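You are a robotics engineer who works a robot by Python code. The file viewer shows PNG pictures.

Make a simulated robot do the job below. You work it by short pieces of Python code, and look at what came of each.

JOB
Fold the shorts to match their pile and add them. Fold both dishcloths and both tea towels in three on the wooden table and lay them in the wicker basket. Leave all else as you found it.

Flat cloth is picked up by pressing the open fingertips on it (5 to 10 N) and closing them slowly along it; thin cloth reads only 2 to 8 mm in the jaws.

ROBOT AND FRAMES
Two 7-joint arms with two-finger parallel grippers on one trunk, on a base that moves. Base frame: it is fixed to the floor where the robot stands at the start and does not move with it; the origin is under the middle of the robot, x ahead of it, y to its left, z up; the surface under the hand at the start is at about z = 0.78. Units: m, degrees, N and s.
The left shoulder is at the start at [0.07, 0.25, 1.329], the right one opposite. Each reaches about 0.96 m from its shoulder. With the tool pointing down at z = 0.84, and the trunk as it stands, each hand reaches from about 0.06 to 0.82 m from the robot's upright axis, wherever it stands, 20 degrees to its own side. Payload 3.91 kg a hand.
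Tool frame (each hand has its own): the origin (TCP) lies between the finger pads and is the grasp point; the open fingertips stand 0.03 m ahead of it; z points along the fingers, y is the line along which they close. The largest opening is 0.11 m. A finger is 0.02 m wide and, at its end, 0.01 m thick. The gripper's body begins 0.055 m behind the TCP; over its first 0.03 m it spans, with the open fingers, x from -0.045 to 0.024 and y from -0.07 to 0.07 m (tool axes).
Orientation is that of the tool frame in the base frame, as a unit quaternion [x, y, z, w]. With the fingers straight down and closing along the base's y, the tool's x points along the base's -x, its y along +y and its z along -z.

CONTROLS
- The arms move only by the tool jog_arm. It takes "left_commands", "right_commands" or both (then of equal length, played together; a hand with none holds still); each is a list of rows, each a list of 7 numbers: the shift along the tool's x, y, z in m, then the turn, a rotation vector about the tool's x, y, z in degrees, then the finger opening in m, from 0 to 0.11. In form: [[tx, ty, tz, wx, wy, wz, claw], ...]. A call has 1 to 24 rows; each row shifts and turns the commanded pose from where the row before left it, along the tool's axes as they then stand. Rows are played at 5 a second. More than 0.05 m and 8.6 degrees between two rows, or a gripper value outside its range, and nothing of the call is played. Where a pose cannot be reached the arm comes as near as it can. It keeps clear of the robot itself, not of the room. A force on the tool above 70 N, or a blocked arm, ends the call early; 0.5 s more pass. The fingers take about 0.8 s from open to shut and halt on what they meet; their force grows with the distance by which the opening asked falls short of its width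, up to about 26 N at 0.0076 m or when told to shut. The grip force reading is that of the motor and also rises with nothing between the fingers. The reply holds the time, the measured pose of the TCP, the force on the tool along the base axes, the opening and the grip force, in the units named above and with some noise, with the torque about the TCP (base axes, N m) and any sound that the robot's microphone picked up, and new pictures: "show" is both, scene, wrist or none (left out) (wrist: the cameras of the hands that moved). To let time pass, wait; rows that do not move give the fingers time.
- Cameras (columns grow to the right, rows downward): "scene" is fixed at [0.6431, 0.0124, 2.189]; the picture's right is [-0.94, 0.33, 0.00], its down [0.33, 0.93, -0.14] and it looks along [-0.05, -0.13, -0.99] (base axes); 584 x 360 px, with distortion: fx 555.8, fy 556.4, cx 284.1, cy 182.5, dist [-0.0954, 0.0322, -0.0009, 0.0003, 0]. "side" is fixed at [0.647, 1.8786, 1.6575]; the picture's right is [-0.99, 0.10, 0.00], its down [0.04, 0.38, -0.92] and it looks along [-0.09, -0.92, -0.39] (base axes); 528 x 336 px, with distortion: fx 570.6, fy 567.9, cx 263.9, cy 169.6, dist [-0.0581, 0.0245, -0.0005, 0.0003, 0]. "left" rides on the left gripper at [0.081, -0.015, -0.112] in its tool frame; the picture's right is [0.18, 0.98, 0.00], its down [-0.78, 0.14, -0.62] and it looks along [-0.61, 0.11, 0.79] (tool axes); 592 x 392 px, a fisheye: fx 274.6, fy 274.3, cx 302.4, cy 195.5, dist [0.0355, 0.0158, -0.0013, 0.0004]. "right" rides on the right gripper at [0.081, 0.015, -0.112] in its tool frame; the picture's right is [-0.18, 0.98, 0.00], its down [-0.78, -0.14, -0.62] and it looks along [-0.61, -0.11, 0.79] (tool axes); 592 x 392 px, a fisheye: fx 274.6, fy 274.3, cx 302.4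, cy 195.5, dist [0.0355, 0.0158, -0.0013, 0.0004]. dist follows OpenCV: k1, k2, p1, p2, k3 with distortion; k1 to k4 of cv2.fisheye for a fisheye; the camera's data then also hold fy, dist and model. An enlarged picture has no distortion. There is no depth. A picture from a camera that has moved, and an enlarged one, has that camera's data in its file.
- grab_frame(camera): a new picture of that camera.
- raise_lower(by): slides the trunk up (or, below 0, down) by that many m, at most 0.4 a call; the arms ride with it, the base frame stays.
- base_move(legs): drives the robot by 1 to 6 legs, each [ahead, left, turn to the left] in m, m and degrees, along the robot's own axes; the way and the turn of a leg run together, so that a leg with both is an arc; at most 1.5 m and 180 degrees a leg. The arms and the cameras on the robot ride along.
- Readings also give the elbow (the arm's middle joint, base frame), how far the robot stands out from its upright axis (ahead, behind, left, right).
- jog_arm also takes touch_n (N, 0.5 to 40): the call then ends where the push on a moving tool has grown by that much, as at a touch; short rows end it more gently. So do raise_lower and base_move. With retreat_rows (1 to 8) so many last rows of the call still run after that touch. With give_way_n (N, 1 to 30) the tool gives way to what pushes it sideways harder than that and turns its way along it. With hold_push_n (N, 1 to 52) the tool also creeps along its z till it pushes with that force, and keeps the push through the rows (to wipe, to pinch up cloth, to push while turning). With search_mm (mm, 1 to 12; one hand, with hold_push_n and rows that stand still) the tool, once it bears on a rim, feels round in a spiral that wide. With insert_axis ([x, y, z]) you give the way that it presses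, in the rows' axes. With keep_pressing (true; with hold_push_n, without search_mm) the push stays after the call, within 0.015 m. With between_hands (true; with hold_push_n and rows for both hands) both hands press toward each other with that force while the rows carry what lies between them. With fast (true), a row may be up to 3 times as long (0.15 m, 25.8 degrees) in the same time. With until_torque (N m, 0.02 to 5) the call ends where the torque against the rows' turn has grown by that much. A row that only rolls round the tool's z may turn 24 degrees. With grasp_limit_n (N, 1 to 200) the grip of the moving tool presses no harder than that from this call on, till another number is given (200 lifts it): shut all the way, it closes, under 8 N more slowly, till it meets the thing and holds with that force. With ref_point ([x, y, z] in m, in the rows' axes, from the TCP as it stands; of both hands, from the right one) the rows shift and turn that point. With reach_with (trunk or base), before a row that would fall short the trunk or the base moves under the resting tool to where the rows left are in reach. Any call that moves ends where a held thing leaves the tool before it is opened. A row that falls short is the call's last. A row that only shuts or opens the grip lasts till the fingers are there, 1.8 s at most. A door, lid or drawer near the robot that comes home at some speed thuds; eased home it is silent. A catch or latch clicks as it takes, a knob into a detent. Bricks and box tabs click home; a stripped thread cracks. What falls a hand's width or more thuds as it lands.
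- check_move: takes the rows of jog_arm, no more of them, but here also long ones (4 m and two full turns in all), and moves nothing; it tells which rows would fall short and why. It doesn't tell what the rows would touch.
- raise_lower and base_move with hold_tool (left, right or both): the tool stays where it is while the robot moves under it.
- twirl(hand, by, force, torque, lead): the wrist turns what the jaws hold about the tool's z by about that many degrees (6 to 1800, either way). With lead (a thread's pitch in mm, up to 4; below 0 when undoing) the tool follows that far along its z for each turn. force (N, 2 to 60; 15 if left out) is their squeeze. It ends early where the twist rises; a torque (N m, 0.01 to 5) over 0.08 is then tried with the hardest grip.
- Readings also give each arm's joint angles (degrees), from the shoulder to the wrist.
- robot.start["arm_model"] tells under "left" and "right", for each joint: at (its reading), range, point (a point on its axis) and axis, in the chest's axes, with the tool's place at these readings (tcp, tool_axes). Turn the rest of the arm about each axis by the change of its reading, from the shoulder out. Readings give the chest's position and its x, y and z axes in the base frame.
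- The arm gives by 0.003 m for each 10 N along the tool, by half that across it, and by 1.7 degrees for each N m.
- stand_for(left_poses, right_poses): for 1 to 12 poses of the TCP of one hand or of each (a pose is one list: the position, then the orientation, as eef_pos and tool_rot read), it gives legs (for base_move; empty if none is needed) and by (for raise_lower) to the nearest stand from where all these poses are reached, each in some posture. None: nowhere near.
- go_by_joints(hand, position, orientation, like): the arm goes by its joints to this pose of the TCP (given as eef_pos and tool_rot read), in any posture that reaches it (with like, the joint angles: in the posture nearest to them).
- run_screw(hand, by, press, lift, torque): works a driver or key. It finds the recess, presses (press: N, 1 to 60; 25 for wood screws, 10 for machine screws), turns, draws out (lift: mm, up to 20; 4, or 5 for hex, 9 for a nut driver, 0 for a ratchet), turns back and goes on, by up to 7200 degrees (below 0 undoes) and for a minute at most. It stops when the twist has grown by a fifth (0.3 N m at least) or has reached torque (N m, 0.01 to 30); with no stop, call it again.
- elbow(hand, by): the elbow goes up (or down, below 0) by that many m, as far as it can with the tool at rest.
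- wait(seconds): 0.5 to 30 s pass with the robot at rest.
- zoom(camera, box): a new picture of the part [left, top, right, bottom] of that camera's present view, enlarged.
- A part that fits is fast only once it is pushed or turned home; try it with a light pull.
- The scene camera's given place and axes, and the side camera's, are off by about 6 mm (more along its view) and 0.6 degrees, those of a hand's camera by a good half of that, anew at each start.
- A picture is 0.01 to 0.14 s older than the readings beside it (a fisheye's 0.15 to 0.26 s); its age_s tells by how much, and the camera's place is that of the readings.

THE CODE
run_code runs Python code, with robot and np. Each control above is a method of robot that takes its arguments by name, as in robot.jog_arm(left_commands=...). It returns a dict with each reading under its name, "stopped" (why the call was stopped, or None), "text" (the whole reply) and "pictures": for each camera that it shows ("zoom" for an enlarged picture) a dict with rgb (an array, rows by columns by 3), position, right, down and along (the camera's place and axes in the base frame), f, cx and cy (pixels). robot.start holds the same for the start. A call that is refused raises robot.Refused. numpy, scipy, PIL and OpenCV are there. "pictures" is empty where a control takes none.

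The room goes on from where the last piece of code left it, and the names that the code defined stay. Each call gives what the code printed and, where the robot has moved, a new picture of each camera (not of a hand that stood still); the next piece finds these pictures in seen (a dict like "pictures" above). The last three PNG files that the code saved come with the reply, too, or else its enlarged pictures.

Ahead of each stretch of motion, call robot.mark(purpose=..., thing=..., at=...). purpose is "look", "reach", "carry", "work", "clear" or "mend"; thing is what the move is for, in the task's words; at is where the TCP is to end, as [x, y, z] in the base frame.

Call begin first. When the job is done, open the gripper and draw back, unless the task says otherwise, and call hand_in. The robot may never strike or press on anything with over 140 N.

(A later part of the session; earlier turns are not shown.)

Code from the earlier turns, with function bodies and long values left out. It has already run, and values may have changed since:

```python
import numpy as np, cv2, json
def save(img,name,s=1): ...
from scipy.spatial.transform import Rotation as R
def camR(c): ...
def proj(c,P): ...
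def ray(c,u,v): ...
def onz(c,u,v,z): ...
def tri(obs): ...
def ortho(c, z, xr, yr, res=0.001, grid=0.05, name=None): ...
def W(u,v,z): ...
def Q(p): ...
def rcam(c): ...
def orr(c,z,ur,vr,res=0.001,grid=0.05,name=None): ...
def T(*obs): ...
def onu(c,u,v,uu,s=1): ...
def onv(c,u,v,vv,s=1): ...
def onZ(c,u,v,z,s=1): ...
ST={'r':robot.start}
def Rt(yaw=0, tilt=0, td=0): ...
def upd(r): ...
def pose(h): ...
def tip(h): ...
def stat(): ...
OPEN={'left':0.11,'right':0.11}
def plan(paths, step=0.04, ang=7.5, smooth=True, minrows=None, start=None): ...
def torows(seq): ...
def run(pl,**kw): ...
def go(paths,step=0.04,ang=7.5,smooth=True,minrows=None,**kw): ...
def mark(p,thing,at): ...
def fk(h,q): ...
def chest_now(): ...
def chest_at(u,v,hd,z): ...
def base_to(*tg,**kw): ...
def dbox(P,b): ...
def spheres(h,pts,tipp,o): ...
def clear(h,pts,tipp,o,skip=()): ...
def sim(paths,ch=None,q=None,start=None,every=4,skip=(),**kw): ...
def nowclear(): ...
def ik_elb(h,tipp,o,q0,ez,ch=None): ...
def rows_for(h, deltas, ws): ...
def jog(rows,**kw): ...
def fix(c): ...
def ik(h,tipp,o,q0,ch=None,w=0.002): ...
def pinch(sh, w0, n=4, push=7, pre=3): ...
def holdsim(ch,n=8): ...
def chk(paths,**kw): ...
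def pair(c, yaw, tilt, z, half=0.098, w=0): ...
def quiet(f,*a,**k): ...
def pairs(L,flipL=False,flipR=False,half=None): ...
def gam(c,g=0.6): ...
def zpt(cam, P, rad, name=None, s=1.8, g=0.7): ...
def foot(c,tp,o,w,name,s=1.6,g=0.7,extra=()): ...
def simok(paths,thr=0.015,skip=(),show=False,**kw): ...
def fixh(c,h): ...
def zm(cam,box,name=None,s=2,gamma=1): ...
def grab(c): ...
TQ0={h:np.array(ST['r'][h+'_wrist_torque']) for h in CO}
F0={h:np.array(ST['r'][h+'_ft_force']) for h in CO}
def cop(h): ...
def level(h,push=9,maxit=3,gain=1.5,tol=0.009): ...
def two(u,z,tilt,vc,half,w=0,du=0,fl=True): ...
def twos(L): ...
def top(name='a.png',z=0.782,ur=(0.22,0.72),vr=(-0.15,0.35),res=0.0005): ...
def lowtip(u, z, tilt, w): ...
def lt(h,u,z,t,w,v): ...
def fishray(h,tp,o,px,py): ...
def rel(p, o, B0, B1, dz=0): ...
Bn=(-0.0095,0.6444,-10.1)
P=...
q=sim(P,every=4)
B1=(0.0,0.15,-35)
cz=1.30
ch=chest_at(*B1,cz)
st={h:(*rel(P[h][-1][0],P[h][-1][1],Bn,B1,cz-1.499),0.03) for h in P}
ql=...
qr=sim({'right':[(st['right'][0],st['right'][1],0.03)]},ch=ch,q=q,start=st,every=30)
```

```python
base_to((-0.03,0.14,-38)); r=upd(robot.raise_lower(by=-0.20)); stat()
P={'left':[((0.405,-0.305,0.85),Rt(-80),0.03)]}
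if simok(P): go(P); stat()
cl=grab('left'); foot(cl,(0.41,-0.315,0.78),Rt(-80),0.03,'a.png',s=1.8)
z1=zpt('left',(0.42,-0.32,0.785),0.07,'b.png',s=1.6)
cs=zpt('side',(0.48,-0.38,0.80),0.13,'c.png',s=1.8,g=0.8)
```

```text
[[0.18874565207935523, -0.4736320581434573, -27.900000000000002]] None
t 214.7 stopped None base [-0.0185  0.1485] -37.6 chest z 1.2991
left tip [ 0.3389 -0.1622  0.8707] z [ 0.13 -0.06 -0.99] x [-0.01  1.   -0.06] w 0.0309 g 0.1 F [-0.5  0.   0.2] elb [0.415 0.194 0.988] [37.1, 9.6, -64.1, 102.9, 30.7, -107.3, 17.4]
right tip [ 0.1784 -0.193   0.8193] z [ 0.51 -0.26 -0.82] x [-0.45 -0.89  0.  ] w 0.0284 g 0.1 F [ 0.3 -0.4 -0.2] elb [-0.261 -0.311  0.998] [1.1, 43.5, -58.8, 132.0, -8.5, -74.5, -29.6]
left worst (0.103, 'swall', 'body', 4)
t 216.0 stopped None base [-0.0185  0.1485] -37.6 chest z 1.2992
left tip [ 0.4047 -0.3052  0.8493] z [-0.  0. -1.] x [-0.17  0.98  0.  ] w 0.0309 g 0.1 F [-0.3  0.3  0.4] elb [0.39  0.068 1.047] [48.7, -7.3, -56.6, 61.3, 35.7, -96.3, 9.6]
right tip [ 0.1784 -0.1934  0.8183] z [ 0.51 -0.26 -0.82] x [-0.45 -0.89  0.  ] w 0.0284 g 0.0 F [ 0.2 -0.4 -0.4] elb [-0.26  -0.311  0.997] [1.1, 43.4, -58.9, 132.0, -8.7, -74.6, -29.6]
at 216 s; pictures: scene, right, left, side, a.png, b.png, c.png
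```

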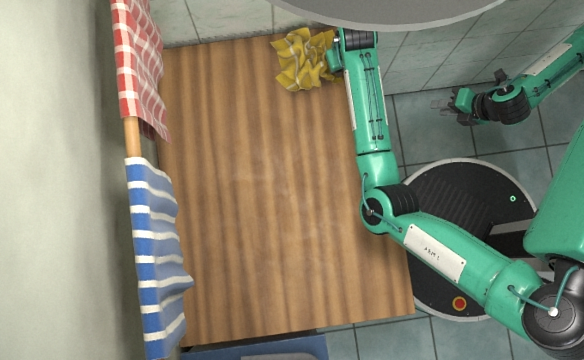

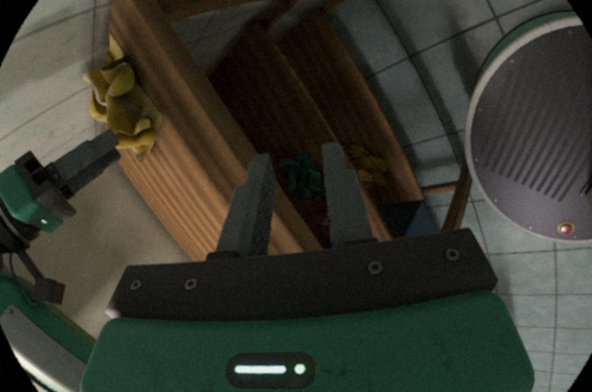

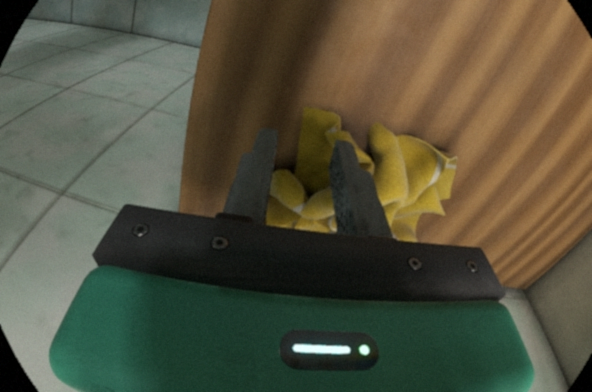

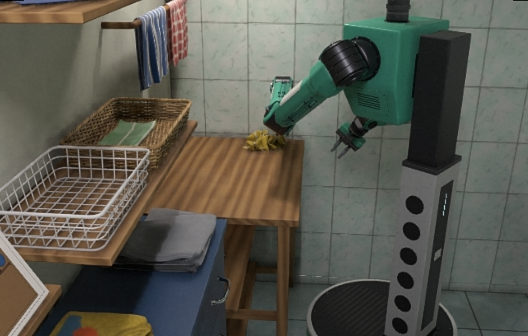

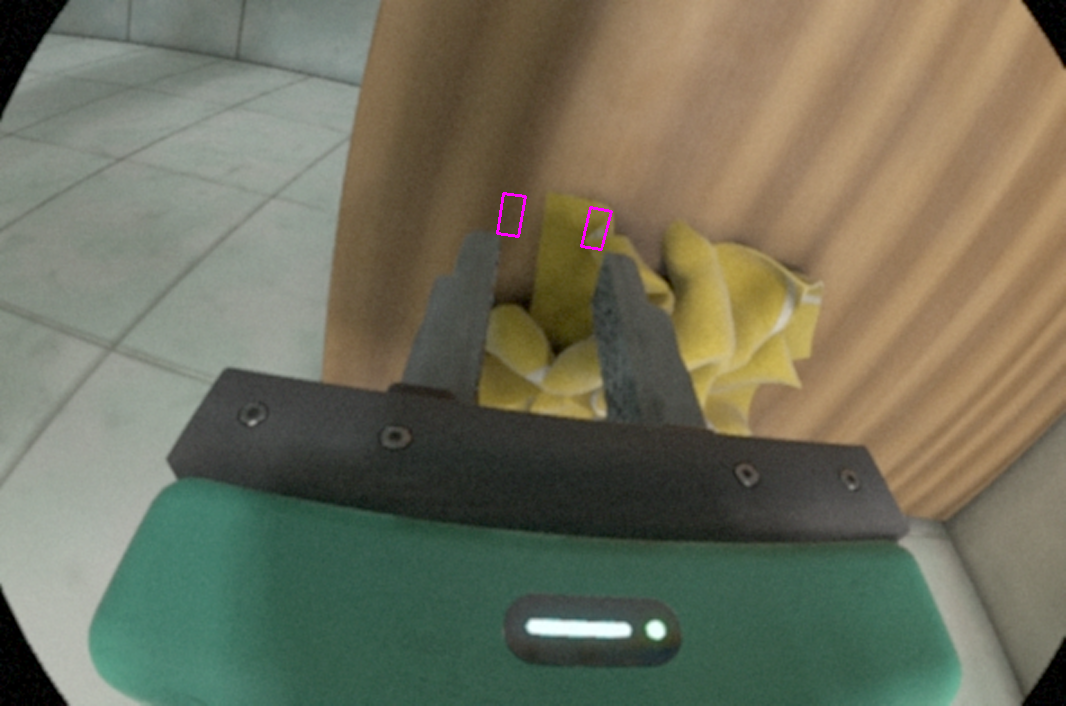

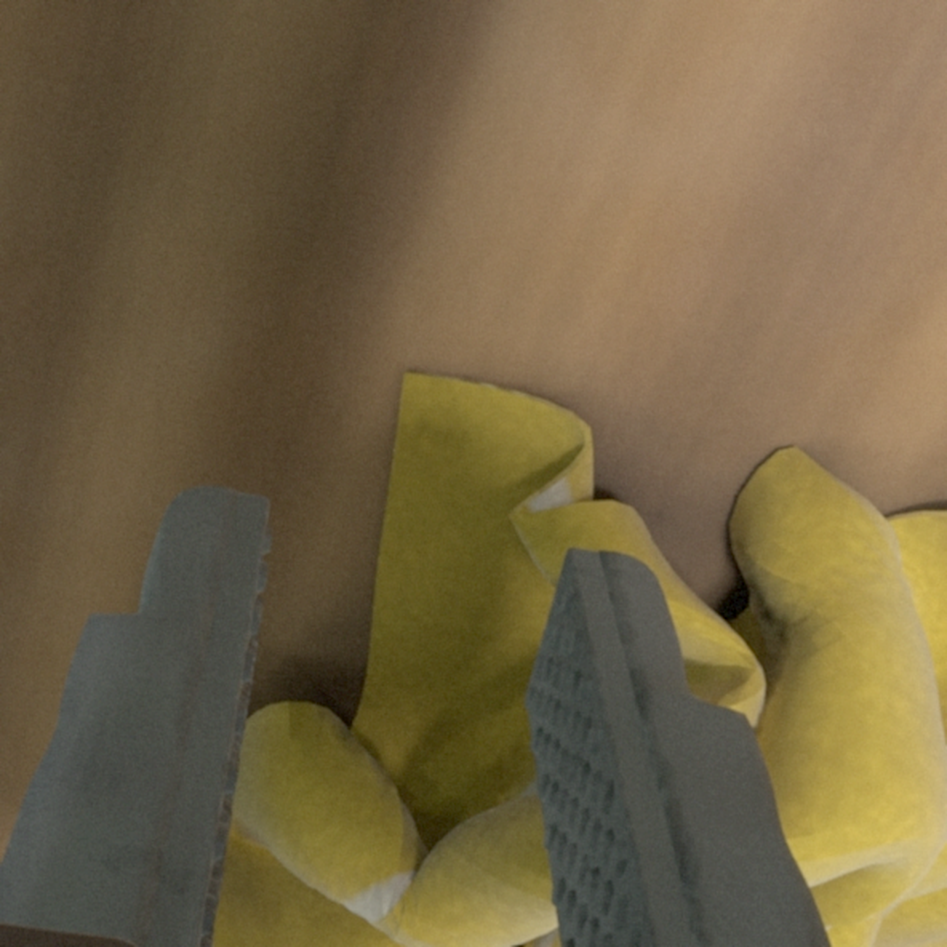

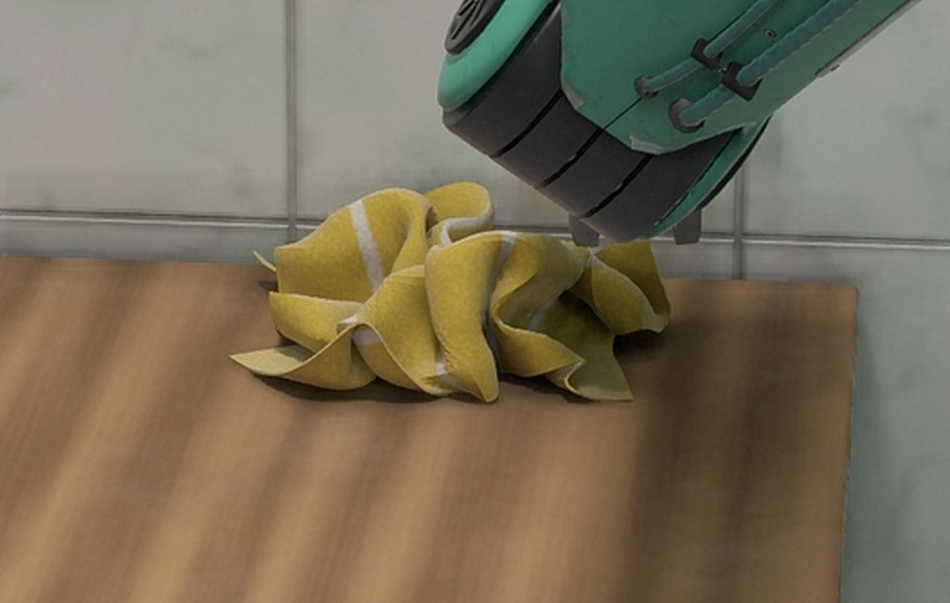

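```python
c0=onZ(z1,405,372,0.781,1.6); c1=onZ(z1,372,640,0.781,1.6); c2=onZ(z1,592,430,0.783,1.6)
print(c0,c1,c2, T((z1,512,517,1.6),(cs,584,361,1.8)), T((z1,405,372,1.6),(cs,633,400,1.8)))
e=(c1-c0)[:2]; e/=np.linalg.norm(e); n=np.array([-e[1],e[0]]); print(e,n,np.degrees(np.arctan2(n[1],n[0])))
print((onZ(z1,512,517,0.793,1.6)-c0)[:2]@n,(onZ(z1,512,517,0.793,1.6)-c0)[:2]@e,(c2-c0)[:2]@n)
```

```text
[ 0.403  -0.3023  0.781 ] [ 0.414  -0.3486  0.781 ] [ 0.4335 -0.3001  0.783 ] (array([ 0.4265, -0.3107,  0.8022]), array([0.0037, 0.0037])) (array([ 0.4052, -0.2994,  0.7903]), array([0.0034, 0.0034]))
[ 0.2318 -0.9728] [0.9728 0.2318] 13.404448570349048
0.01874054432059546 0.016429017529984036 0.03019958574105865
at 216 s; pictures: none, as the robot has not moved
```

```python
oY=Rt(-78)*R.from_euler('x',-2,degrees=True)
def pY(a,z,b=0.011): q=c0[:2]+e*b+n*a; return (q[0],q[1],z)
r=ST['r']; F0['left']=np.array(r['left_ft_force']); TQ0['left']=np.array(r['left_wrist_torque'])
P={'left':[(pY(-0.009,0.805),oY,0.028),(pY(-0.006,0.788),oY,0.028),(pY(0.009,0.7855),oY,0.028)]}
mark('reach','yellow dishcloth',pY(0.009,0.81)); go(P,step=[0.03,0.012,0.008])
jog({'left':rows_for('left',[(0,0,0)]*5,[0.028]*5)},hold_push_n=7); stat(); cop('left')
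z2=zm('left',(230,70,400,230),'b.png',1.6,0.6)
```

```text
t 218.7 stopped None base [-0.0186  0.1486] -37.6 chest z 1.2992
left tip [ 0.4154 -0.3112  0.7784] z [ 0.04  0.   -1.  ] x [-0.21  0.98 -0.  ] w 0.0279 g 0.0 F [-1.1  1.5  7.3] elb [0.369 0.056 1.042] [47.2, -10.2, -58.3, 49.2, 31.8, -86.0, 8.4]
right tip [ 0.178  -0.1926  0.8186] z [ 0.51 -0.26 -0.82] x [-0.45 -0.89  0.  ] w 0.0284 g 0.0 F [ 0.5 -0.2  0.1] elb [-0.26  -0.311  0.997] [1.1, 43.4, -58.9, 131.9, -8.6, -74.5, -29.6]
left F [ 1.4 -0.3 -6.9] T [-0.211  0.068 -0.046] cop x,y 0.0039 0.0318
at 219 s; pictures: scene, left, side, b.png
```

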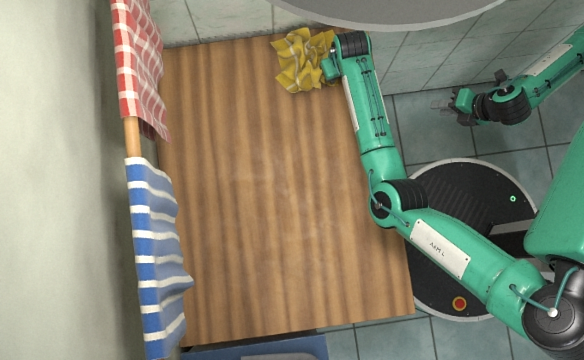

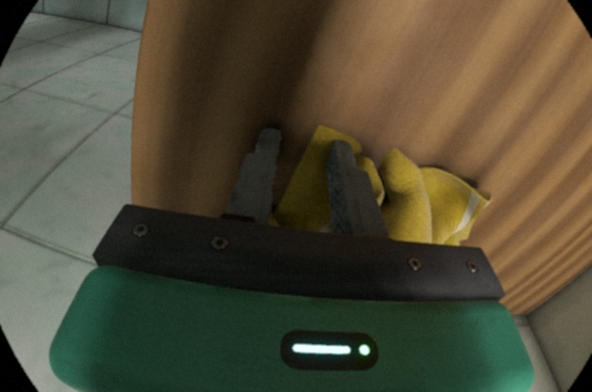

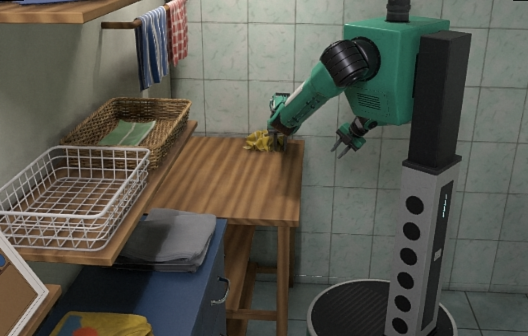

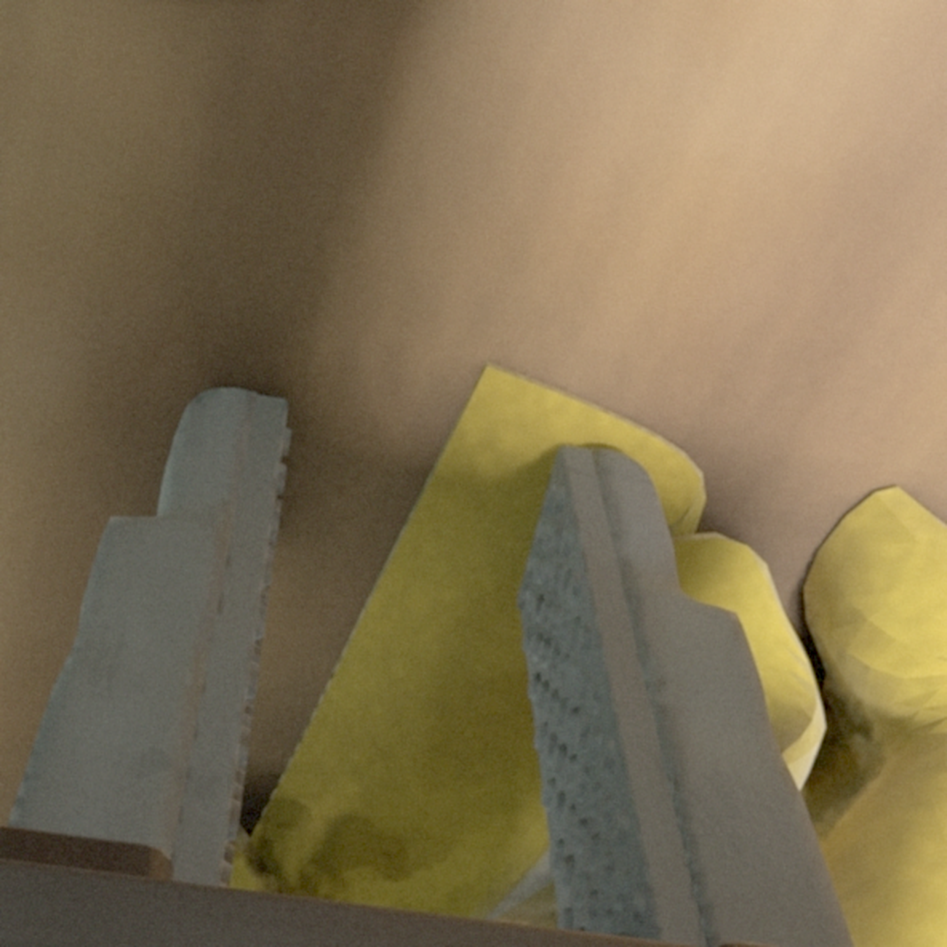

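```python
rows=[[0,0,0,-0.8,0,0,0.028],[0,0,0,-0.8,0,0,0.028],[0,0,0,0,0,0,0.028],[0,0,0,0,0,0,0.028]]
jog({'left':rows},hold_push_n=7); stat(); y=cop('left')
if y<0.016:
    mark('work','yellow dishcloth',pY(0.009,0.81)); pinch({'left':(0,0,0)},0.028,n=5,push=7,pre=0); stat()
z2=zm('left',(230,70,400,230),'b.png',1.6,0.6)
```

```text
t 219.7 stopped None base [-0.0185  0.1485] -37.6 chest z 1.2992
left tip [ 0.4155 -0.3111  0.7786] z [ 0.06  0.01 -1.  ] x [-0.21  0.98 -0.  ] w 0.0281 g 0.1 F [-1.6 -0.4  7.4] elb [0.368 0.056 1.042] [47.2, -10.4, -58.9, 49.2, 31.0, -86.3, 9.0]
right tip [ 0.1782 -0.1927  0.8187] z [ 0.51 -0.26 -0.82] x [-0.45 -0.89  0.  ] w 0.0284 g 0.1 F [ 0.4 -0.1  0.2] elb [-0.26  -0.311  0.997] [1.1, 43.4, -58.9, 131.9, -8.6, -74.5, -29.6]
left F [-0.4 -1.  -7.1] T [ 0.049  0.082 -0.015] cop x,y 0.0132 -0.0027
t 226.9 stopped None base [-0.0185  0.1485] -37.6 chest z 1.2992
left tip [ 0.416  -0.3109  0.7788] z [ 0.06  0.01 -1.  ] x [-0.21  0.98  0.  ] w 0.0 g 20.6 F [-0.2 -0.9  7. ] elb [0.368 0.055 1.042] [47.2, -10.5, -59.0, 49.2, 30.7, -86.5, 9.1]
right tip [ 0.1782 -0.1927  0.8187] z [ 0.51 -0.26 -0.82] x [-0.45 -0.89  0.  ] w 0.0284 g 0.0 F [ 0.3 -0.   0.2] elb [-0.26  -0.311  0.997] [1.1, 43.4, -58.8, 131.9, -8.6, -74.5, -29.6]
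at 227 s; pictures: scene, left, side, b.png
```

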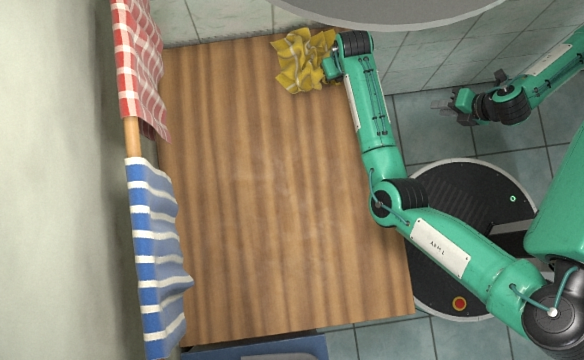

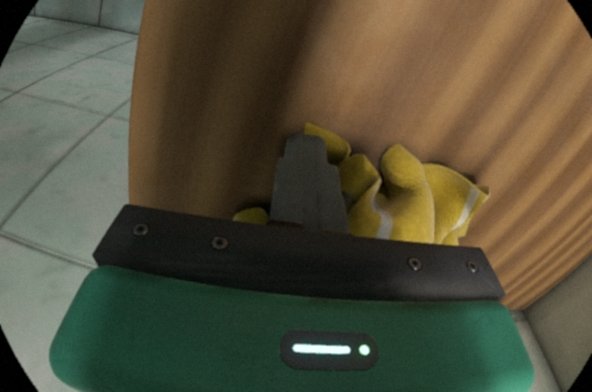

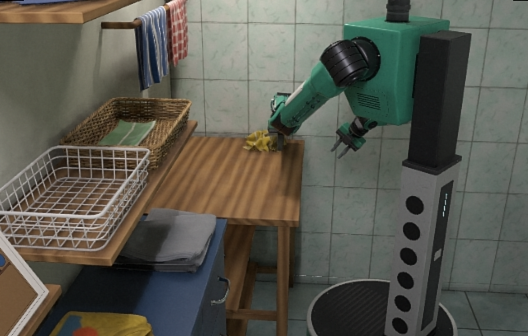

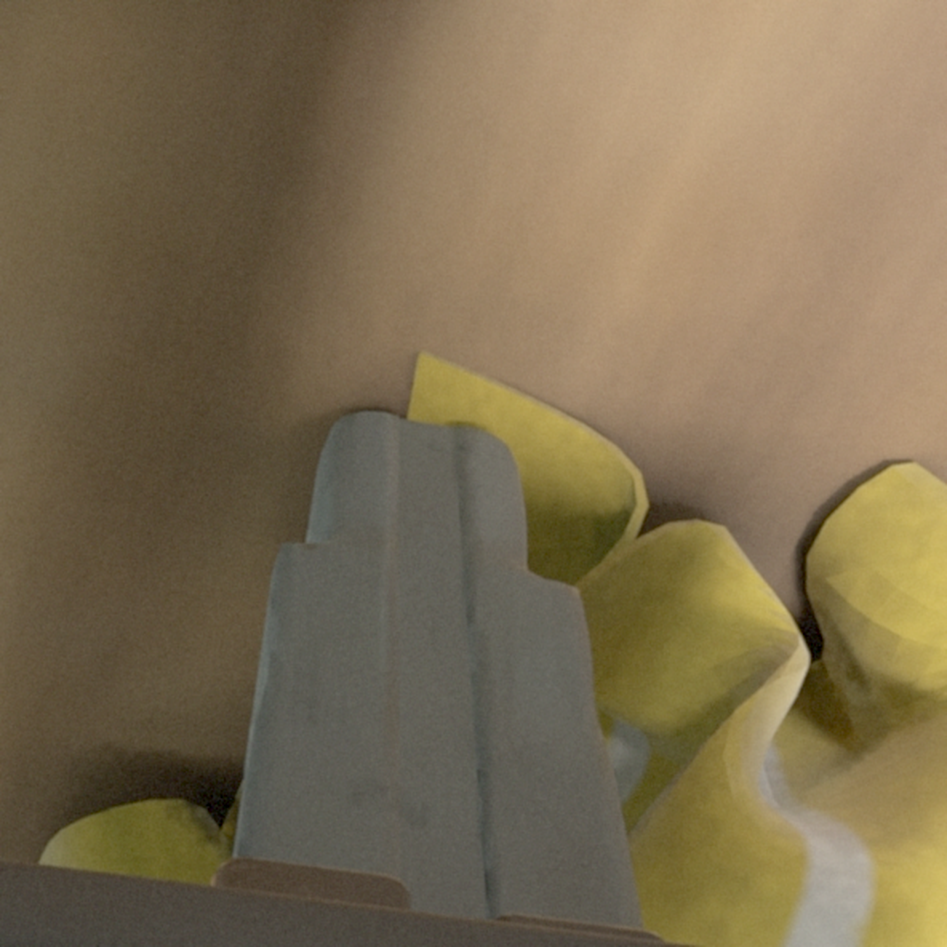

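```python
d=np.array([*(-0.032*n-0.022*e),0])
o=pose('left')[1]
rows=[[0,0,0,4.0,0,0,0.0]]+[[*map(float,(o*R.from_euler('x',4,degrees=True)).inv().apply(d/4)),0,0,0,0.0]]*4
mark('mend','yellow dishcloth',(0.38,-0.297,0.81)); jog({'left':rows},hold_push_n=5); stat()
z2=zm('left',(230,60,420,230),'b.png',1.6,0.6)
```

```text
t 228.4 stopped None base [-0.0185  0.1485] -37.6 chest z 1.2992
left tip [ 0.3784 -0.298   0.7788] z [-0.01 -0.01 -1.  ] x [-0.21  0.98 -0.01] w 0.0 g 20.8 F [ 0.7 -0.3  5.2] elb [0.363 0.076 1.02 ] [43.2, -8.5, -58.1, 57.4, 31.8, -89.0, 11.4]
right tip [ 0.1782 -0.1928  0.8187] z [ 0.51 -0.26 -0.82] x [-0.45 -0.89  0.  ] w 0.0284 g 0.1 F [ 0.4 -0.3 -0.1] elb [-0.26  -0.311  0.997] [1.1, 43.4, -58.8, 131.9, -8.6, -74.5, -29.6]
at 228 s; pictures: scene, left, side, b.png
```

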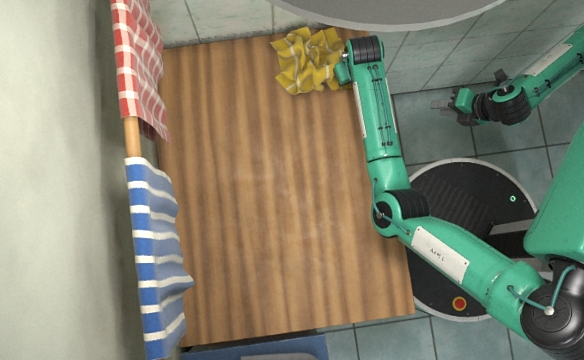

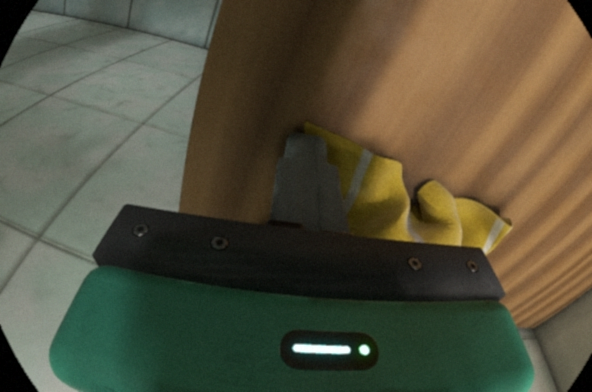

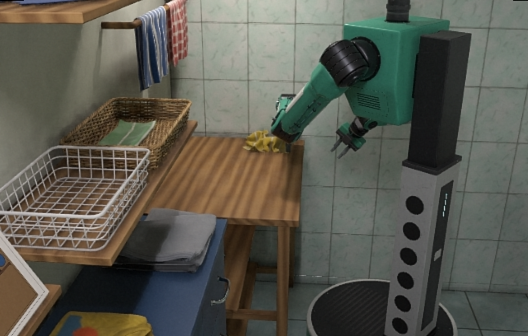

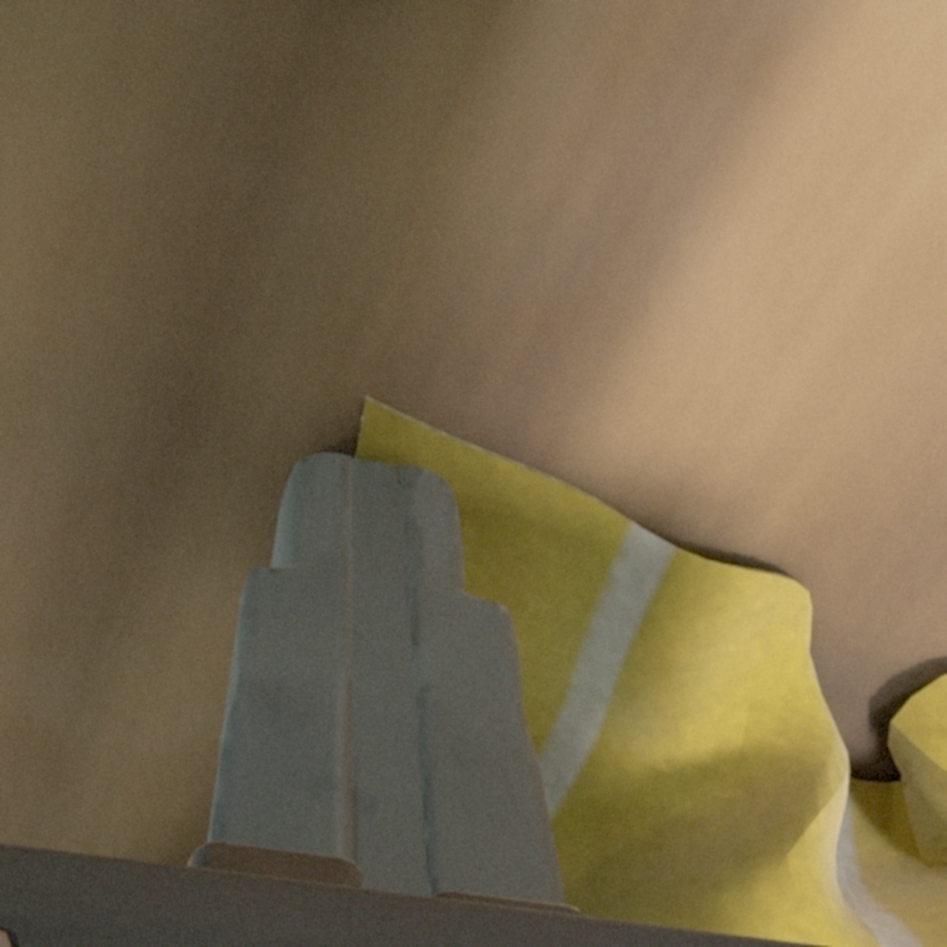

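```python
t0=tip('left'); oY=Rt(-80)*R.from_euler('x',-3.3,degrees=True)
pp=t0[:2]+0.0125*n-0.002*e
P={'left':[((t0[0],t0[1],0.789),None,0.012),((*pp,0.791),oY,0.033),((*pp,0.783),oY,0.033)]}
mark('mend','yellow dishcloth',(*pp,0.81)); go(P,step=0.01,minrows=[1,2,1])
r=ST['r']; F0['left']=np.array(r['left_ft_force']); TQ0['left']=np.array(r['left_wrist_torque'])
jog({'left':rows_for('left',[(0,0,0)]*4,[0.033]*4)},hold_push_n=7); stat(); cop('left')
z2=zm('left',(230,60,420,230),'b.png',1.6,0.6)
```

```text
t 230.9 stopped None base [-0.0186  0.1486] -37.6 chest z 1.2995
left tip [ 0.3896 -0.292   0.7785] z [ 0.05  0.01 -1.  ] x [-0.17  0.99  0.  ] w 0.0329 g 0.1 F [-0.9  2.9  7.5] elb [0.367 0.076 1.023] [43.8, -8.1, -59.7, 57.4, 30.1, -89.7, 10.0]
right tip [ 0.1782 -0.1924  0.8185] z [ 0.51 -0.26 -0.82] x [-0.45 -0.89  0.  ] w 0.0284 g 0.0 F [ 0.3 -0.3 -0.1] elb [-0.26  -0.311  0.997] [1.1, 43.4, -58.8, 131.8, -8.5, -74.5, -29.6]
left F [ 3.   0.4 -7.1] T [0.131 0.067 0.014] cop x,y -0.0035 -0.0203
at 231 s; pictures: scene, left, side, b.png
```

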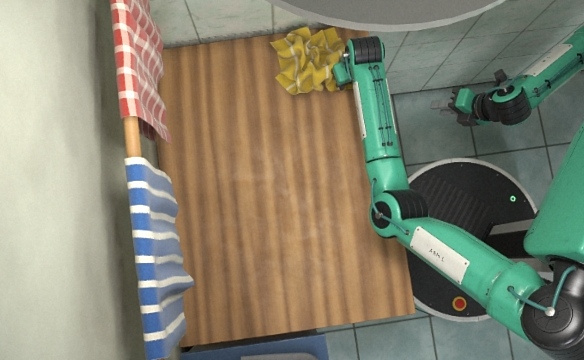

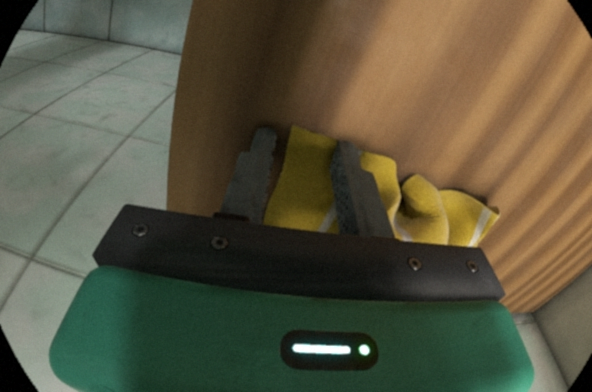

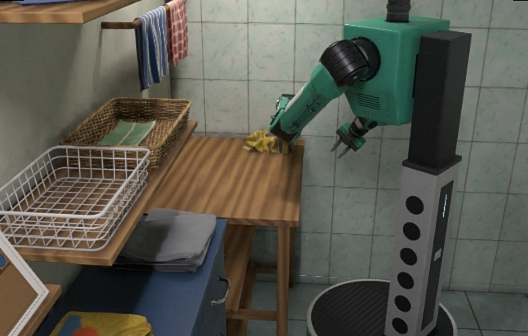

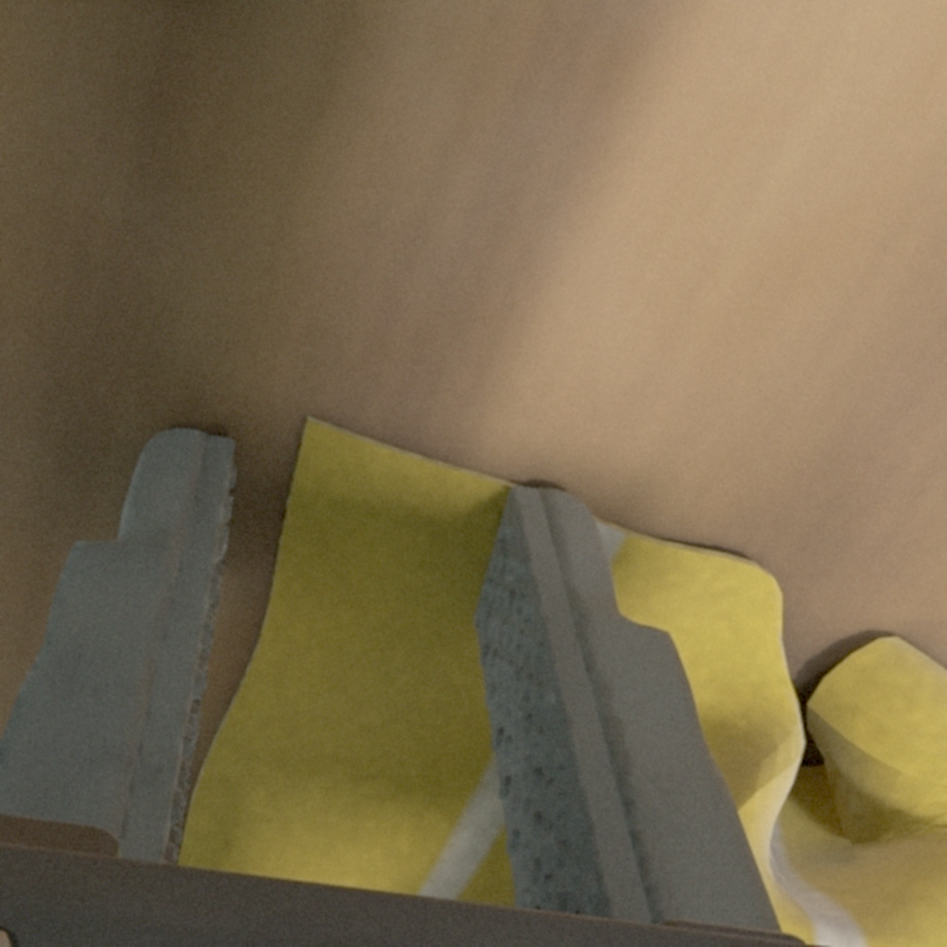

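```python
rows=[[0,0,0,1.0,0,0,0.033],[0,0,0,0,0,0,0.033],[0,0,0,0,0,0,0.033]]
jog({'left':rows},hold_push_n=7); y=cop('left')
if -0.014<y<0.016:
    mark('work','yellow dishcloth',(*pp,0.81)); pinch({'left':(0,0,0)},0.033,n=5,push=7,pre=0); stat()
z2=zm('left',(230,60,420,230),'b.png',1.6,0.6)
```

```text
left F [ 2.   0.8 -4.6] T [-0.079  0.031  0.011] cop x,y -0.0064 0.0118
t 238.9 stopped None base [-0.0185  0.1485] -37.6 chest z 1.2995
left tip [ 0.3891 -0.293   0.7783] z [ 0.05  0.01 -1.  ] x [-0.17  0.99 -0.  ] w 0.0071 g 2.7 F [0.7 0.  8.2] elb [0.367 0.077 1.022] [43.7, -8.0, -59.4, 57.6, 30.1, -89.5, 9.8]
right tip [ 0.1781 -0.1926  0.8188] z [ 0.51 -0.26 -0.82] x [-0.45 -0.89  0.  ] w 0.0284 g 0.0 F [ 0.3 -0.3  0. ] elb [-0.26  -0.311  0.997] [1.1, 43.4, -58.8, 131.9, -8.6, -74.5, -29.6]
at 239 s; pictures: scene, left, side, b.png
```

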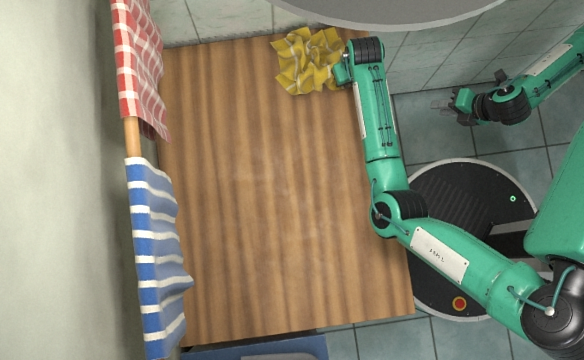

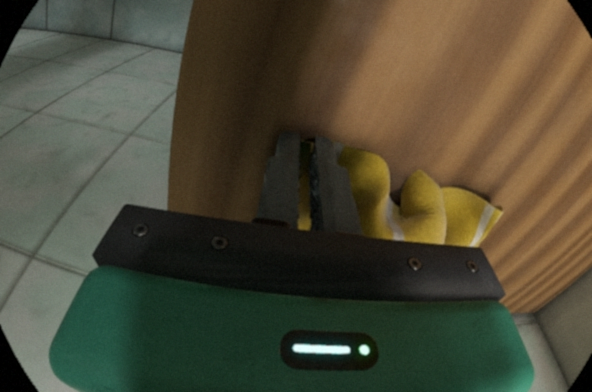

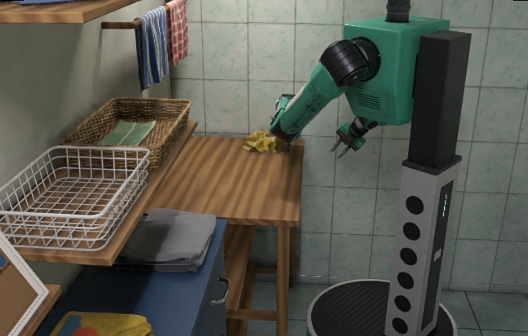

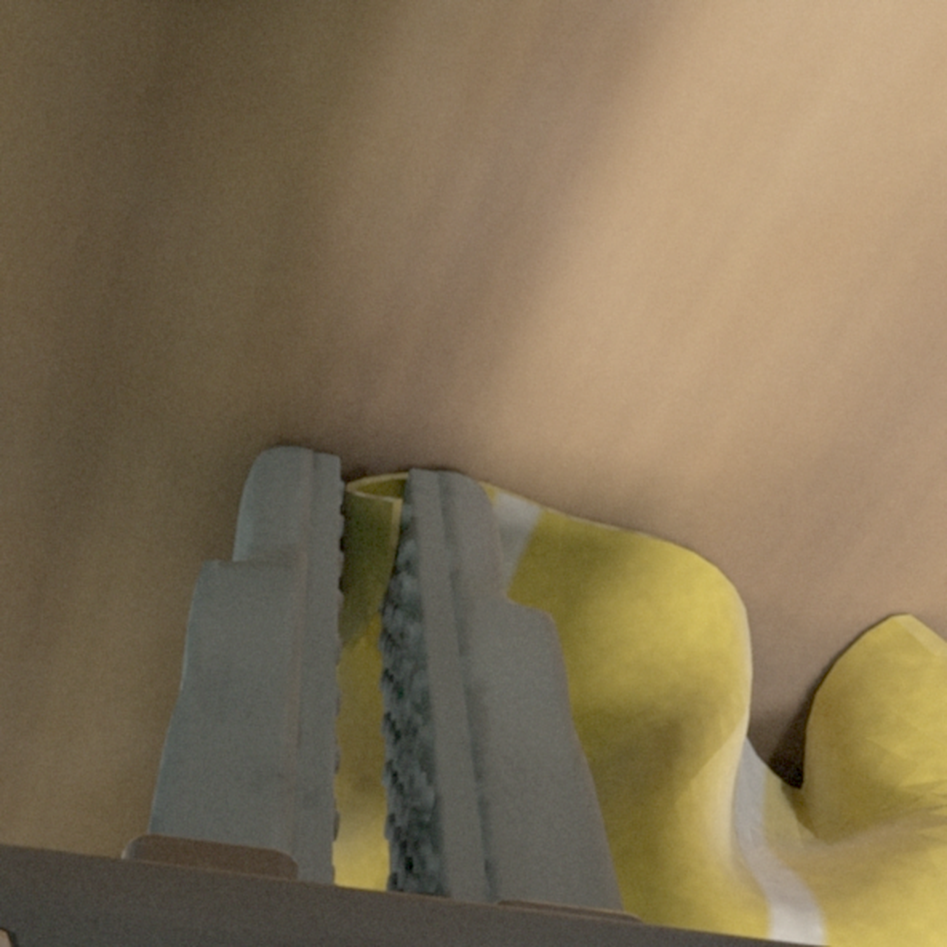

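```python
print(ST['r']['text']); print(OPEN)
```

```text
clock: 238.9
left_eef_pos: [0.324, -0.3624, 0.8083]
left_tool_rot: [0.715, 0.699, 0.016, 0.017]
left_ft_force: [0.7, -0.1, 8.2]
left_mean force: [0.42, 0.24, 6.98]
left_wrist_torque: [-0.01, -0.16, 0.01]
left_width: 0.0071
left_gripper_force: 2.7
left_joint angles: [43.7, -8.0, -59.4, 57.6, 30.1, -89.5, 9.8]
left_elbow: [0.375, 0.005, 1.0221]
right_eef_pos: [0.1241, -0.2126, 0.8433]
right_tool_rot: [-0.417, 0.857, -0.273, 0.132]
right_ft_force: [0.2, -0.3, 0.0]
right_mean force: [0.26, -0.36, -0.09]
right_wrist_torque: [0.04, 0.03, 0.0]
right_width: 0.0284
right_gripper_force: 0.0
right_joint angles: [1.1, 43.4, -58.8, 131.9, -8.6, -74.5, -29.6]
right_elbow: [-0.3151, -0.255, 0.9973]
left joints allow a turn about the tool's z of: [190.0, -80.0]
trunk travel left (down, up): [-0.734, 0.206]
robot x, y, heading: [0.0104, 0.1493, -48.7]
stands out: [0.65, 0.29, 0.32, 0.59]
chest position: [0.0117, 0.1463, 1.2995]
chest axes: [[0.663, -0.7487, -0.0021], [0.7487, 0.663, 0.0012], [0.0005, -0.0023, 1.0]]
stops so far: 2
{'left': 0.0, 'right': 0.03}
at 239 s; pictures: none, as the robot has not moved
```

```python
jog({'left':[[0,0,0,0,0,0,0.0]]}); stat()
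z2=zm('left',(230,60,420,230),'b.png',1.6,0.6)
```

```text
t 239.2 stopped None base [-0.0185  0.1485] -37.6 chest z 1.2995
left tip [ 0.3891 -0.2931  0.7783] z [ 0.05  0.01 -1.  ] x [-0.17  0.99 -0.  ] w 0.0071 g 3.4 F [0.4 0.4 8.6] elb [0.367 0.077 1.022] [43.7, -8.0, -59.4, 57.6, 30.1, -89.5, 9.8]
right tip [ 0.1781 -0.1926  0.8187] z [ 0.51 -0.26 -0.82] x [-0.45 -0.89  0.  ] w 0.0284 g 0.1 F [ 0.4 -0.2 -0.1] elb [-0.26  -0.311  0.997] [1.1, 43.4, -58.8, 131.9, -8.6, -74.5, -29.6]
at 239 s; pictures: scene, side, b.png
```

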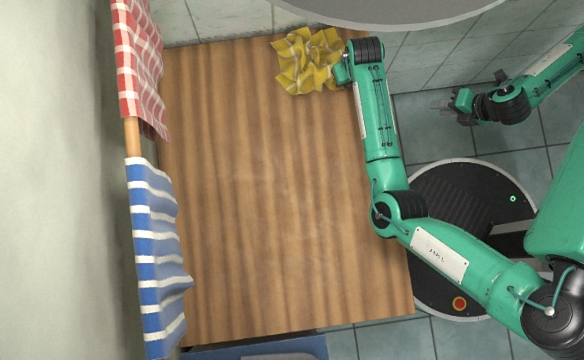

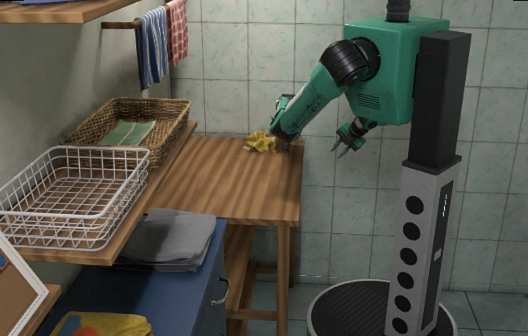

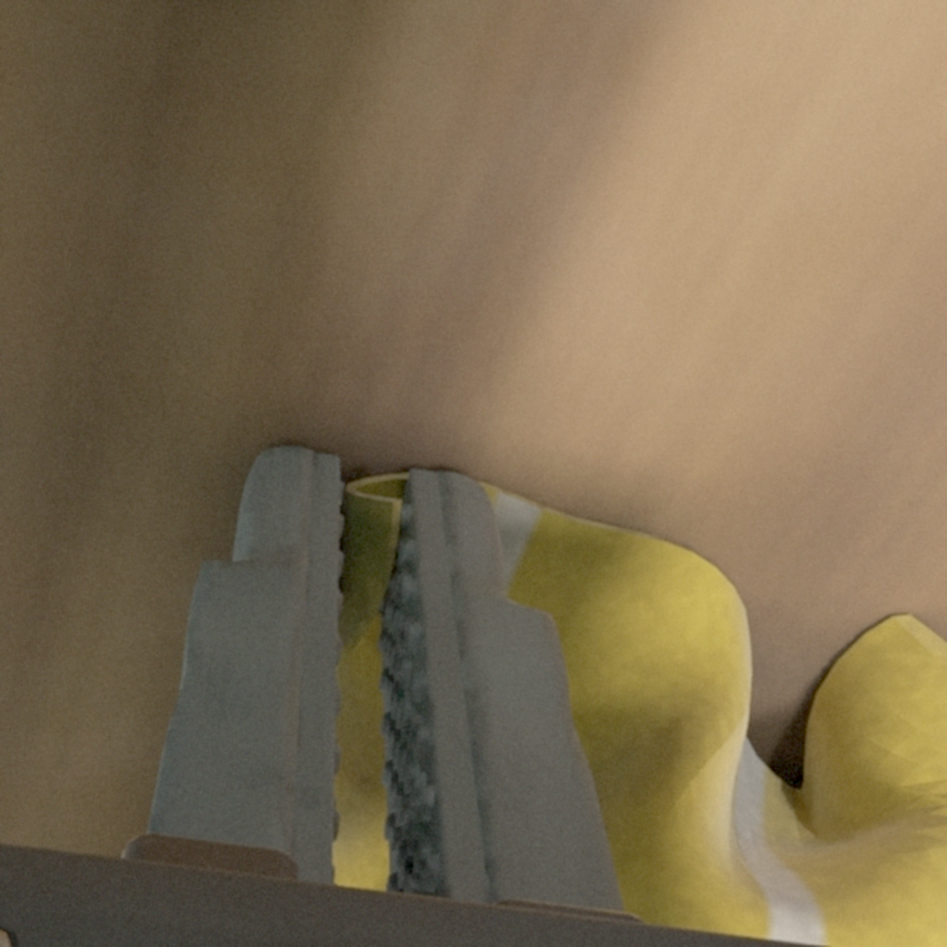

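```python
t0=tip('left')
P={'left':[((t0[0],t0[1]+0.003,0.786),None,0),((t0[0],t0[1]+0.015,0.795),None,0)]}
mark('carry','yellow dishcloth',(0.44,0.0,0.825)); go(P,step=0.006); stat()
z2=zm('left',(230,60,420,230),'b.png',1.6,0.6)
cs=zpt('side',(0.42,-0.32,0.80),0.10,'c.png',s=1.8,g=0.7)
```

```text
t 240.6 stopped None base [-0.0185  0.1485] -37.6 chest z 1.2991
left tip [ 0.389  -0.2767  0.7921] z [ 0.04  0.01 -1.  ] x [-0.17  0.99  0.  ] w 0.002 g 23.6 F [-0.6 -0.3  0.2] elb [0.376 0.094 1.014] [42.6, -5.3, -58.8, 63.9, 30.8, -93.1, 10.8]
right tip [ 0.1783 -0.1927  0.8187] z [ 0.51 -0.26 -0.82] x [-0.45 -0.89  0.  ] w 0.0284 g 0.2 F [ 0.5 -0.3  0. ] elb [-0.26  -0.311  0.997] [1.1, 43.4, -58.8, 131.9, -8.6, -74.5, -29.6]
at 241 s; pictures: scene, left, side, b.png, c.png
```

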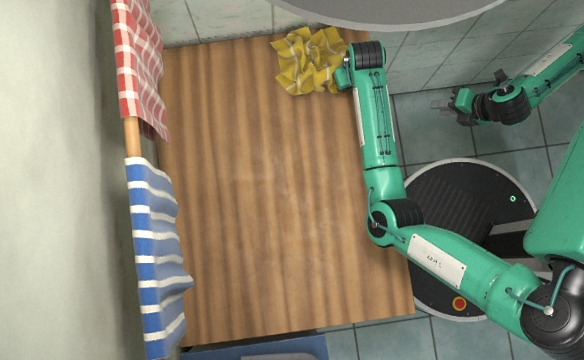

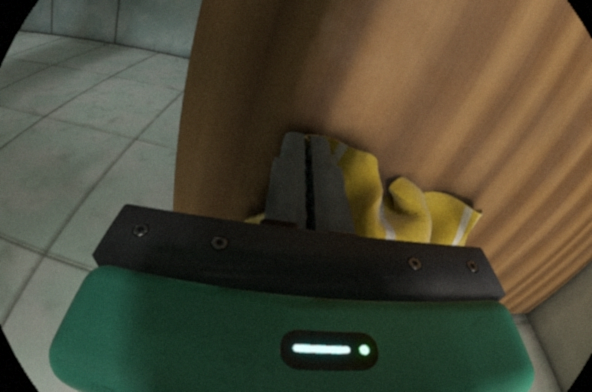

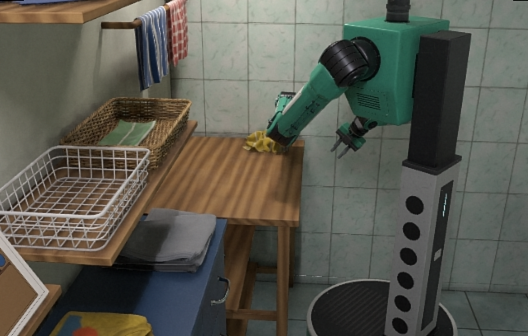

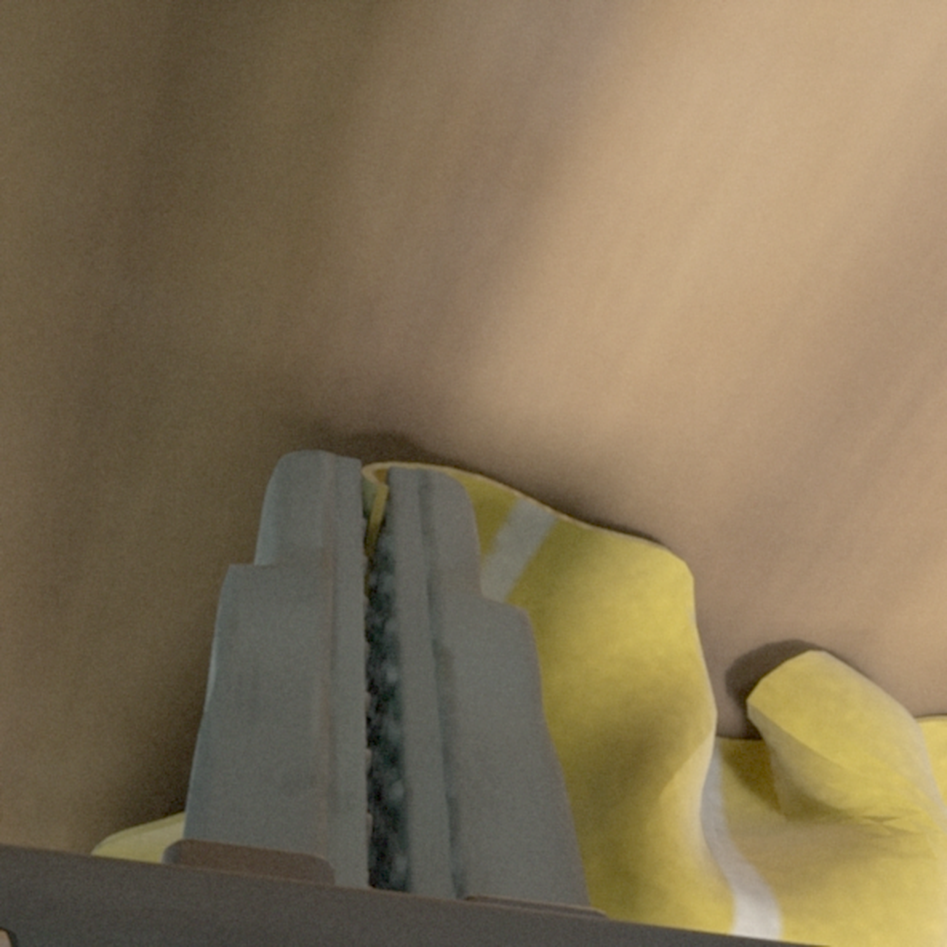

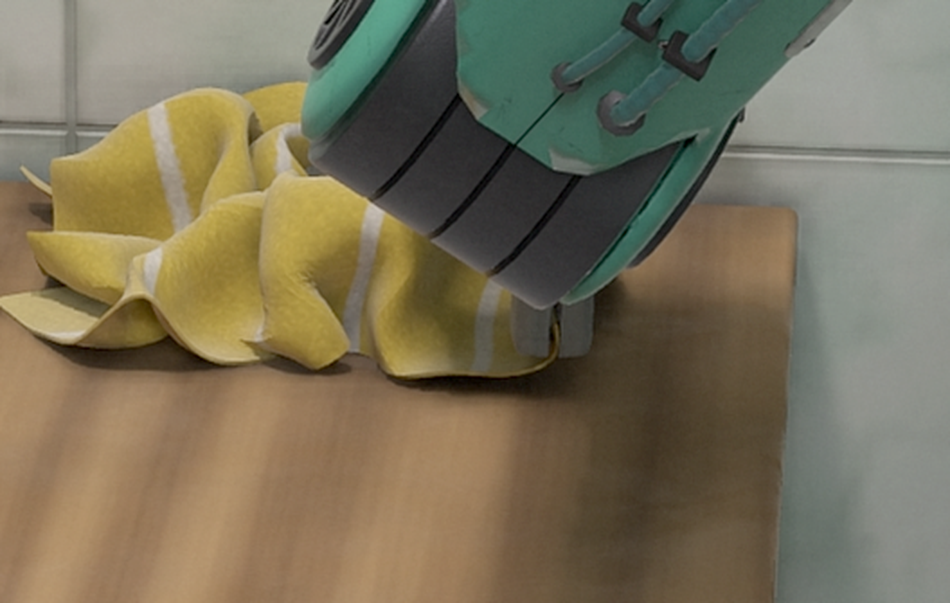

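```python
base_to((-0.1,0.27,-20)); stat()
zs=top('a.png',z=0.785,ur=(0.25,0.65),vr=(-0.47,0.08),res=0.0005)
cs=zpt('side',(0.44,-0.2,0.80),0.18,'c.png',s=1.8,g=0.8)
```

```text
[[-0.13042642707282284, 0.06748360835662862, 17.6]] None
t 242.6 stopped None base [-0.0983  0.2714] -19.0 chest z 1.2991
left tip [ 0.4195 -0.0062  0.7916] z [ 0.03  0.02 -1.  ] x [-0.47  0.88  0.01] w 0.002 g 24.1 F [-0.5 -0.3  0.2] elb [0.291 0.342 1.015] [42.6, -5.4, -58.8, 63.7, 30.8, -93.0, 10.7]
right tip [0.193  0.0074 0.8183] z [ 0.57 -0.09 -0.82] x [-0.15 -0.99  0.  ] w 0.0284 g 0.0 F [ 0.6 -0.3  0. ] elb [-0.187 -0.241  0.997] [1.1, 43.4, -58.8, 131.9, -8.6, -74.5, -29.5]
at 243 s; pictures: scene, right, left, side, a.png, c.png
```

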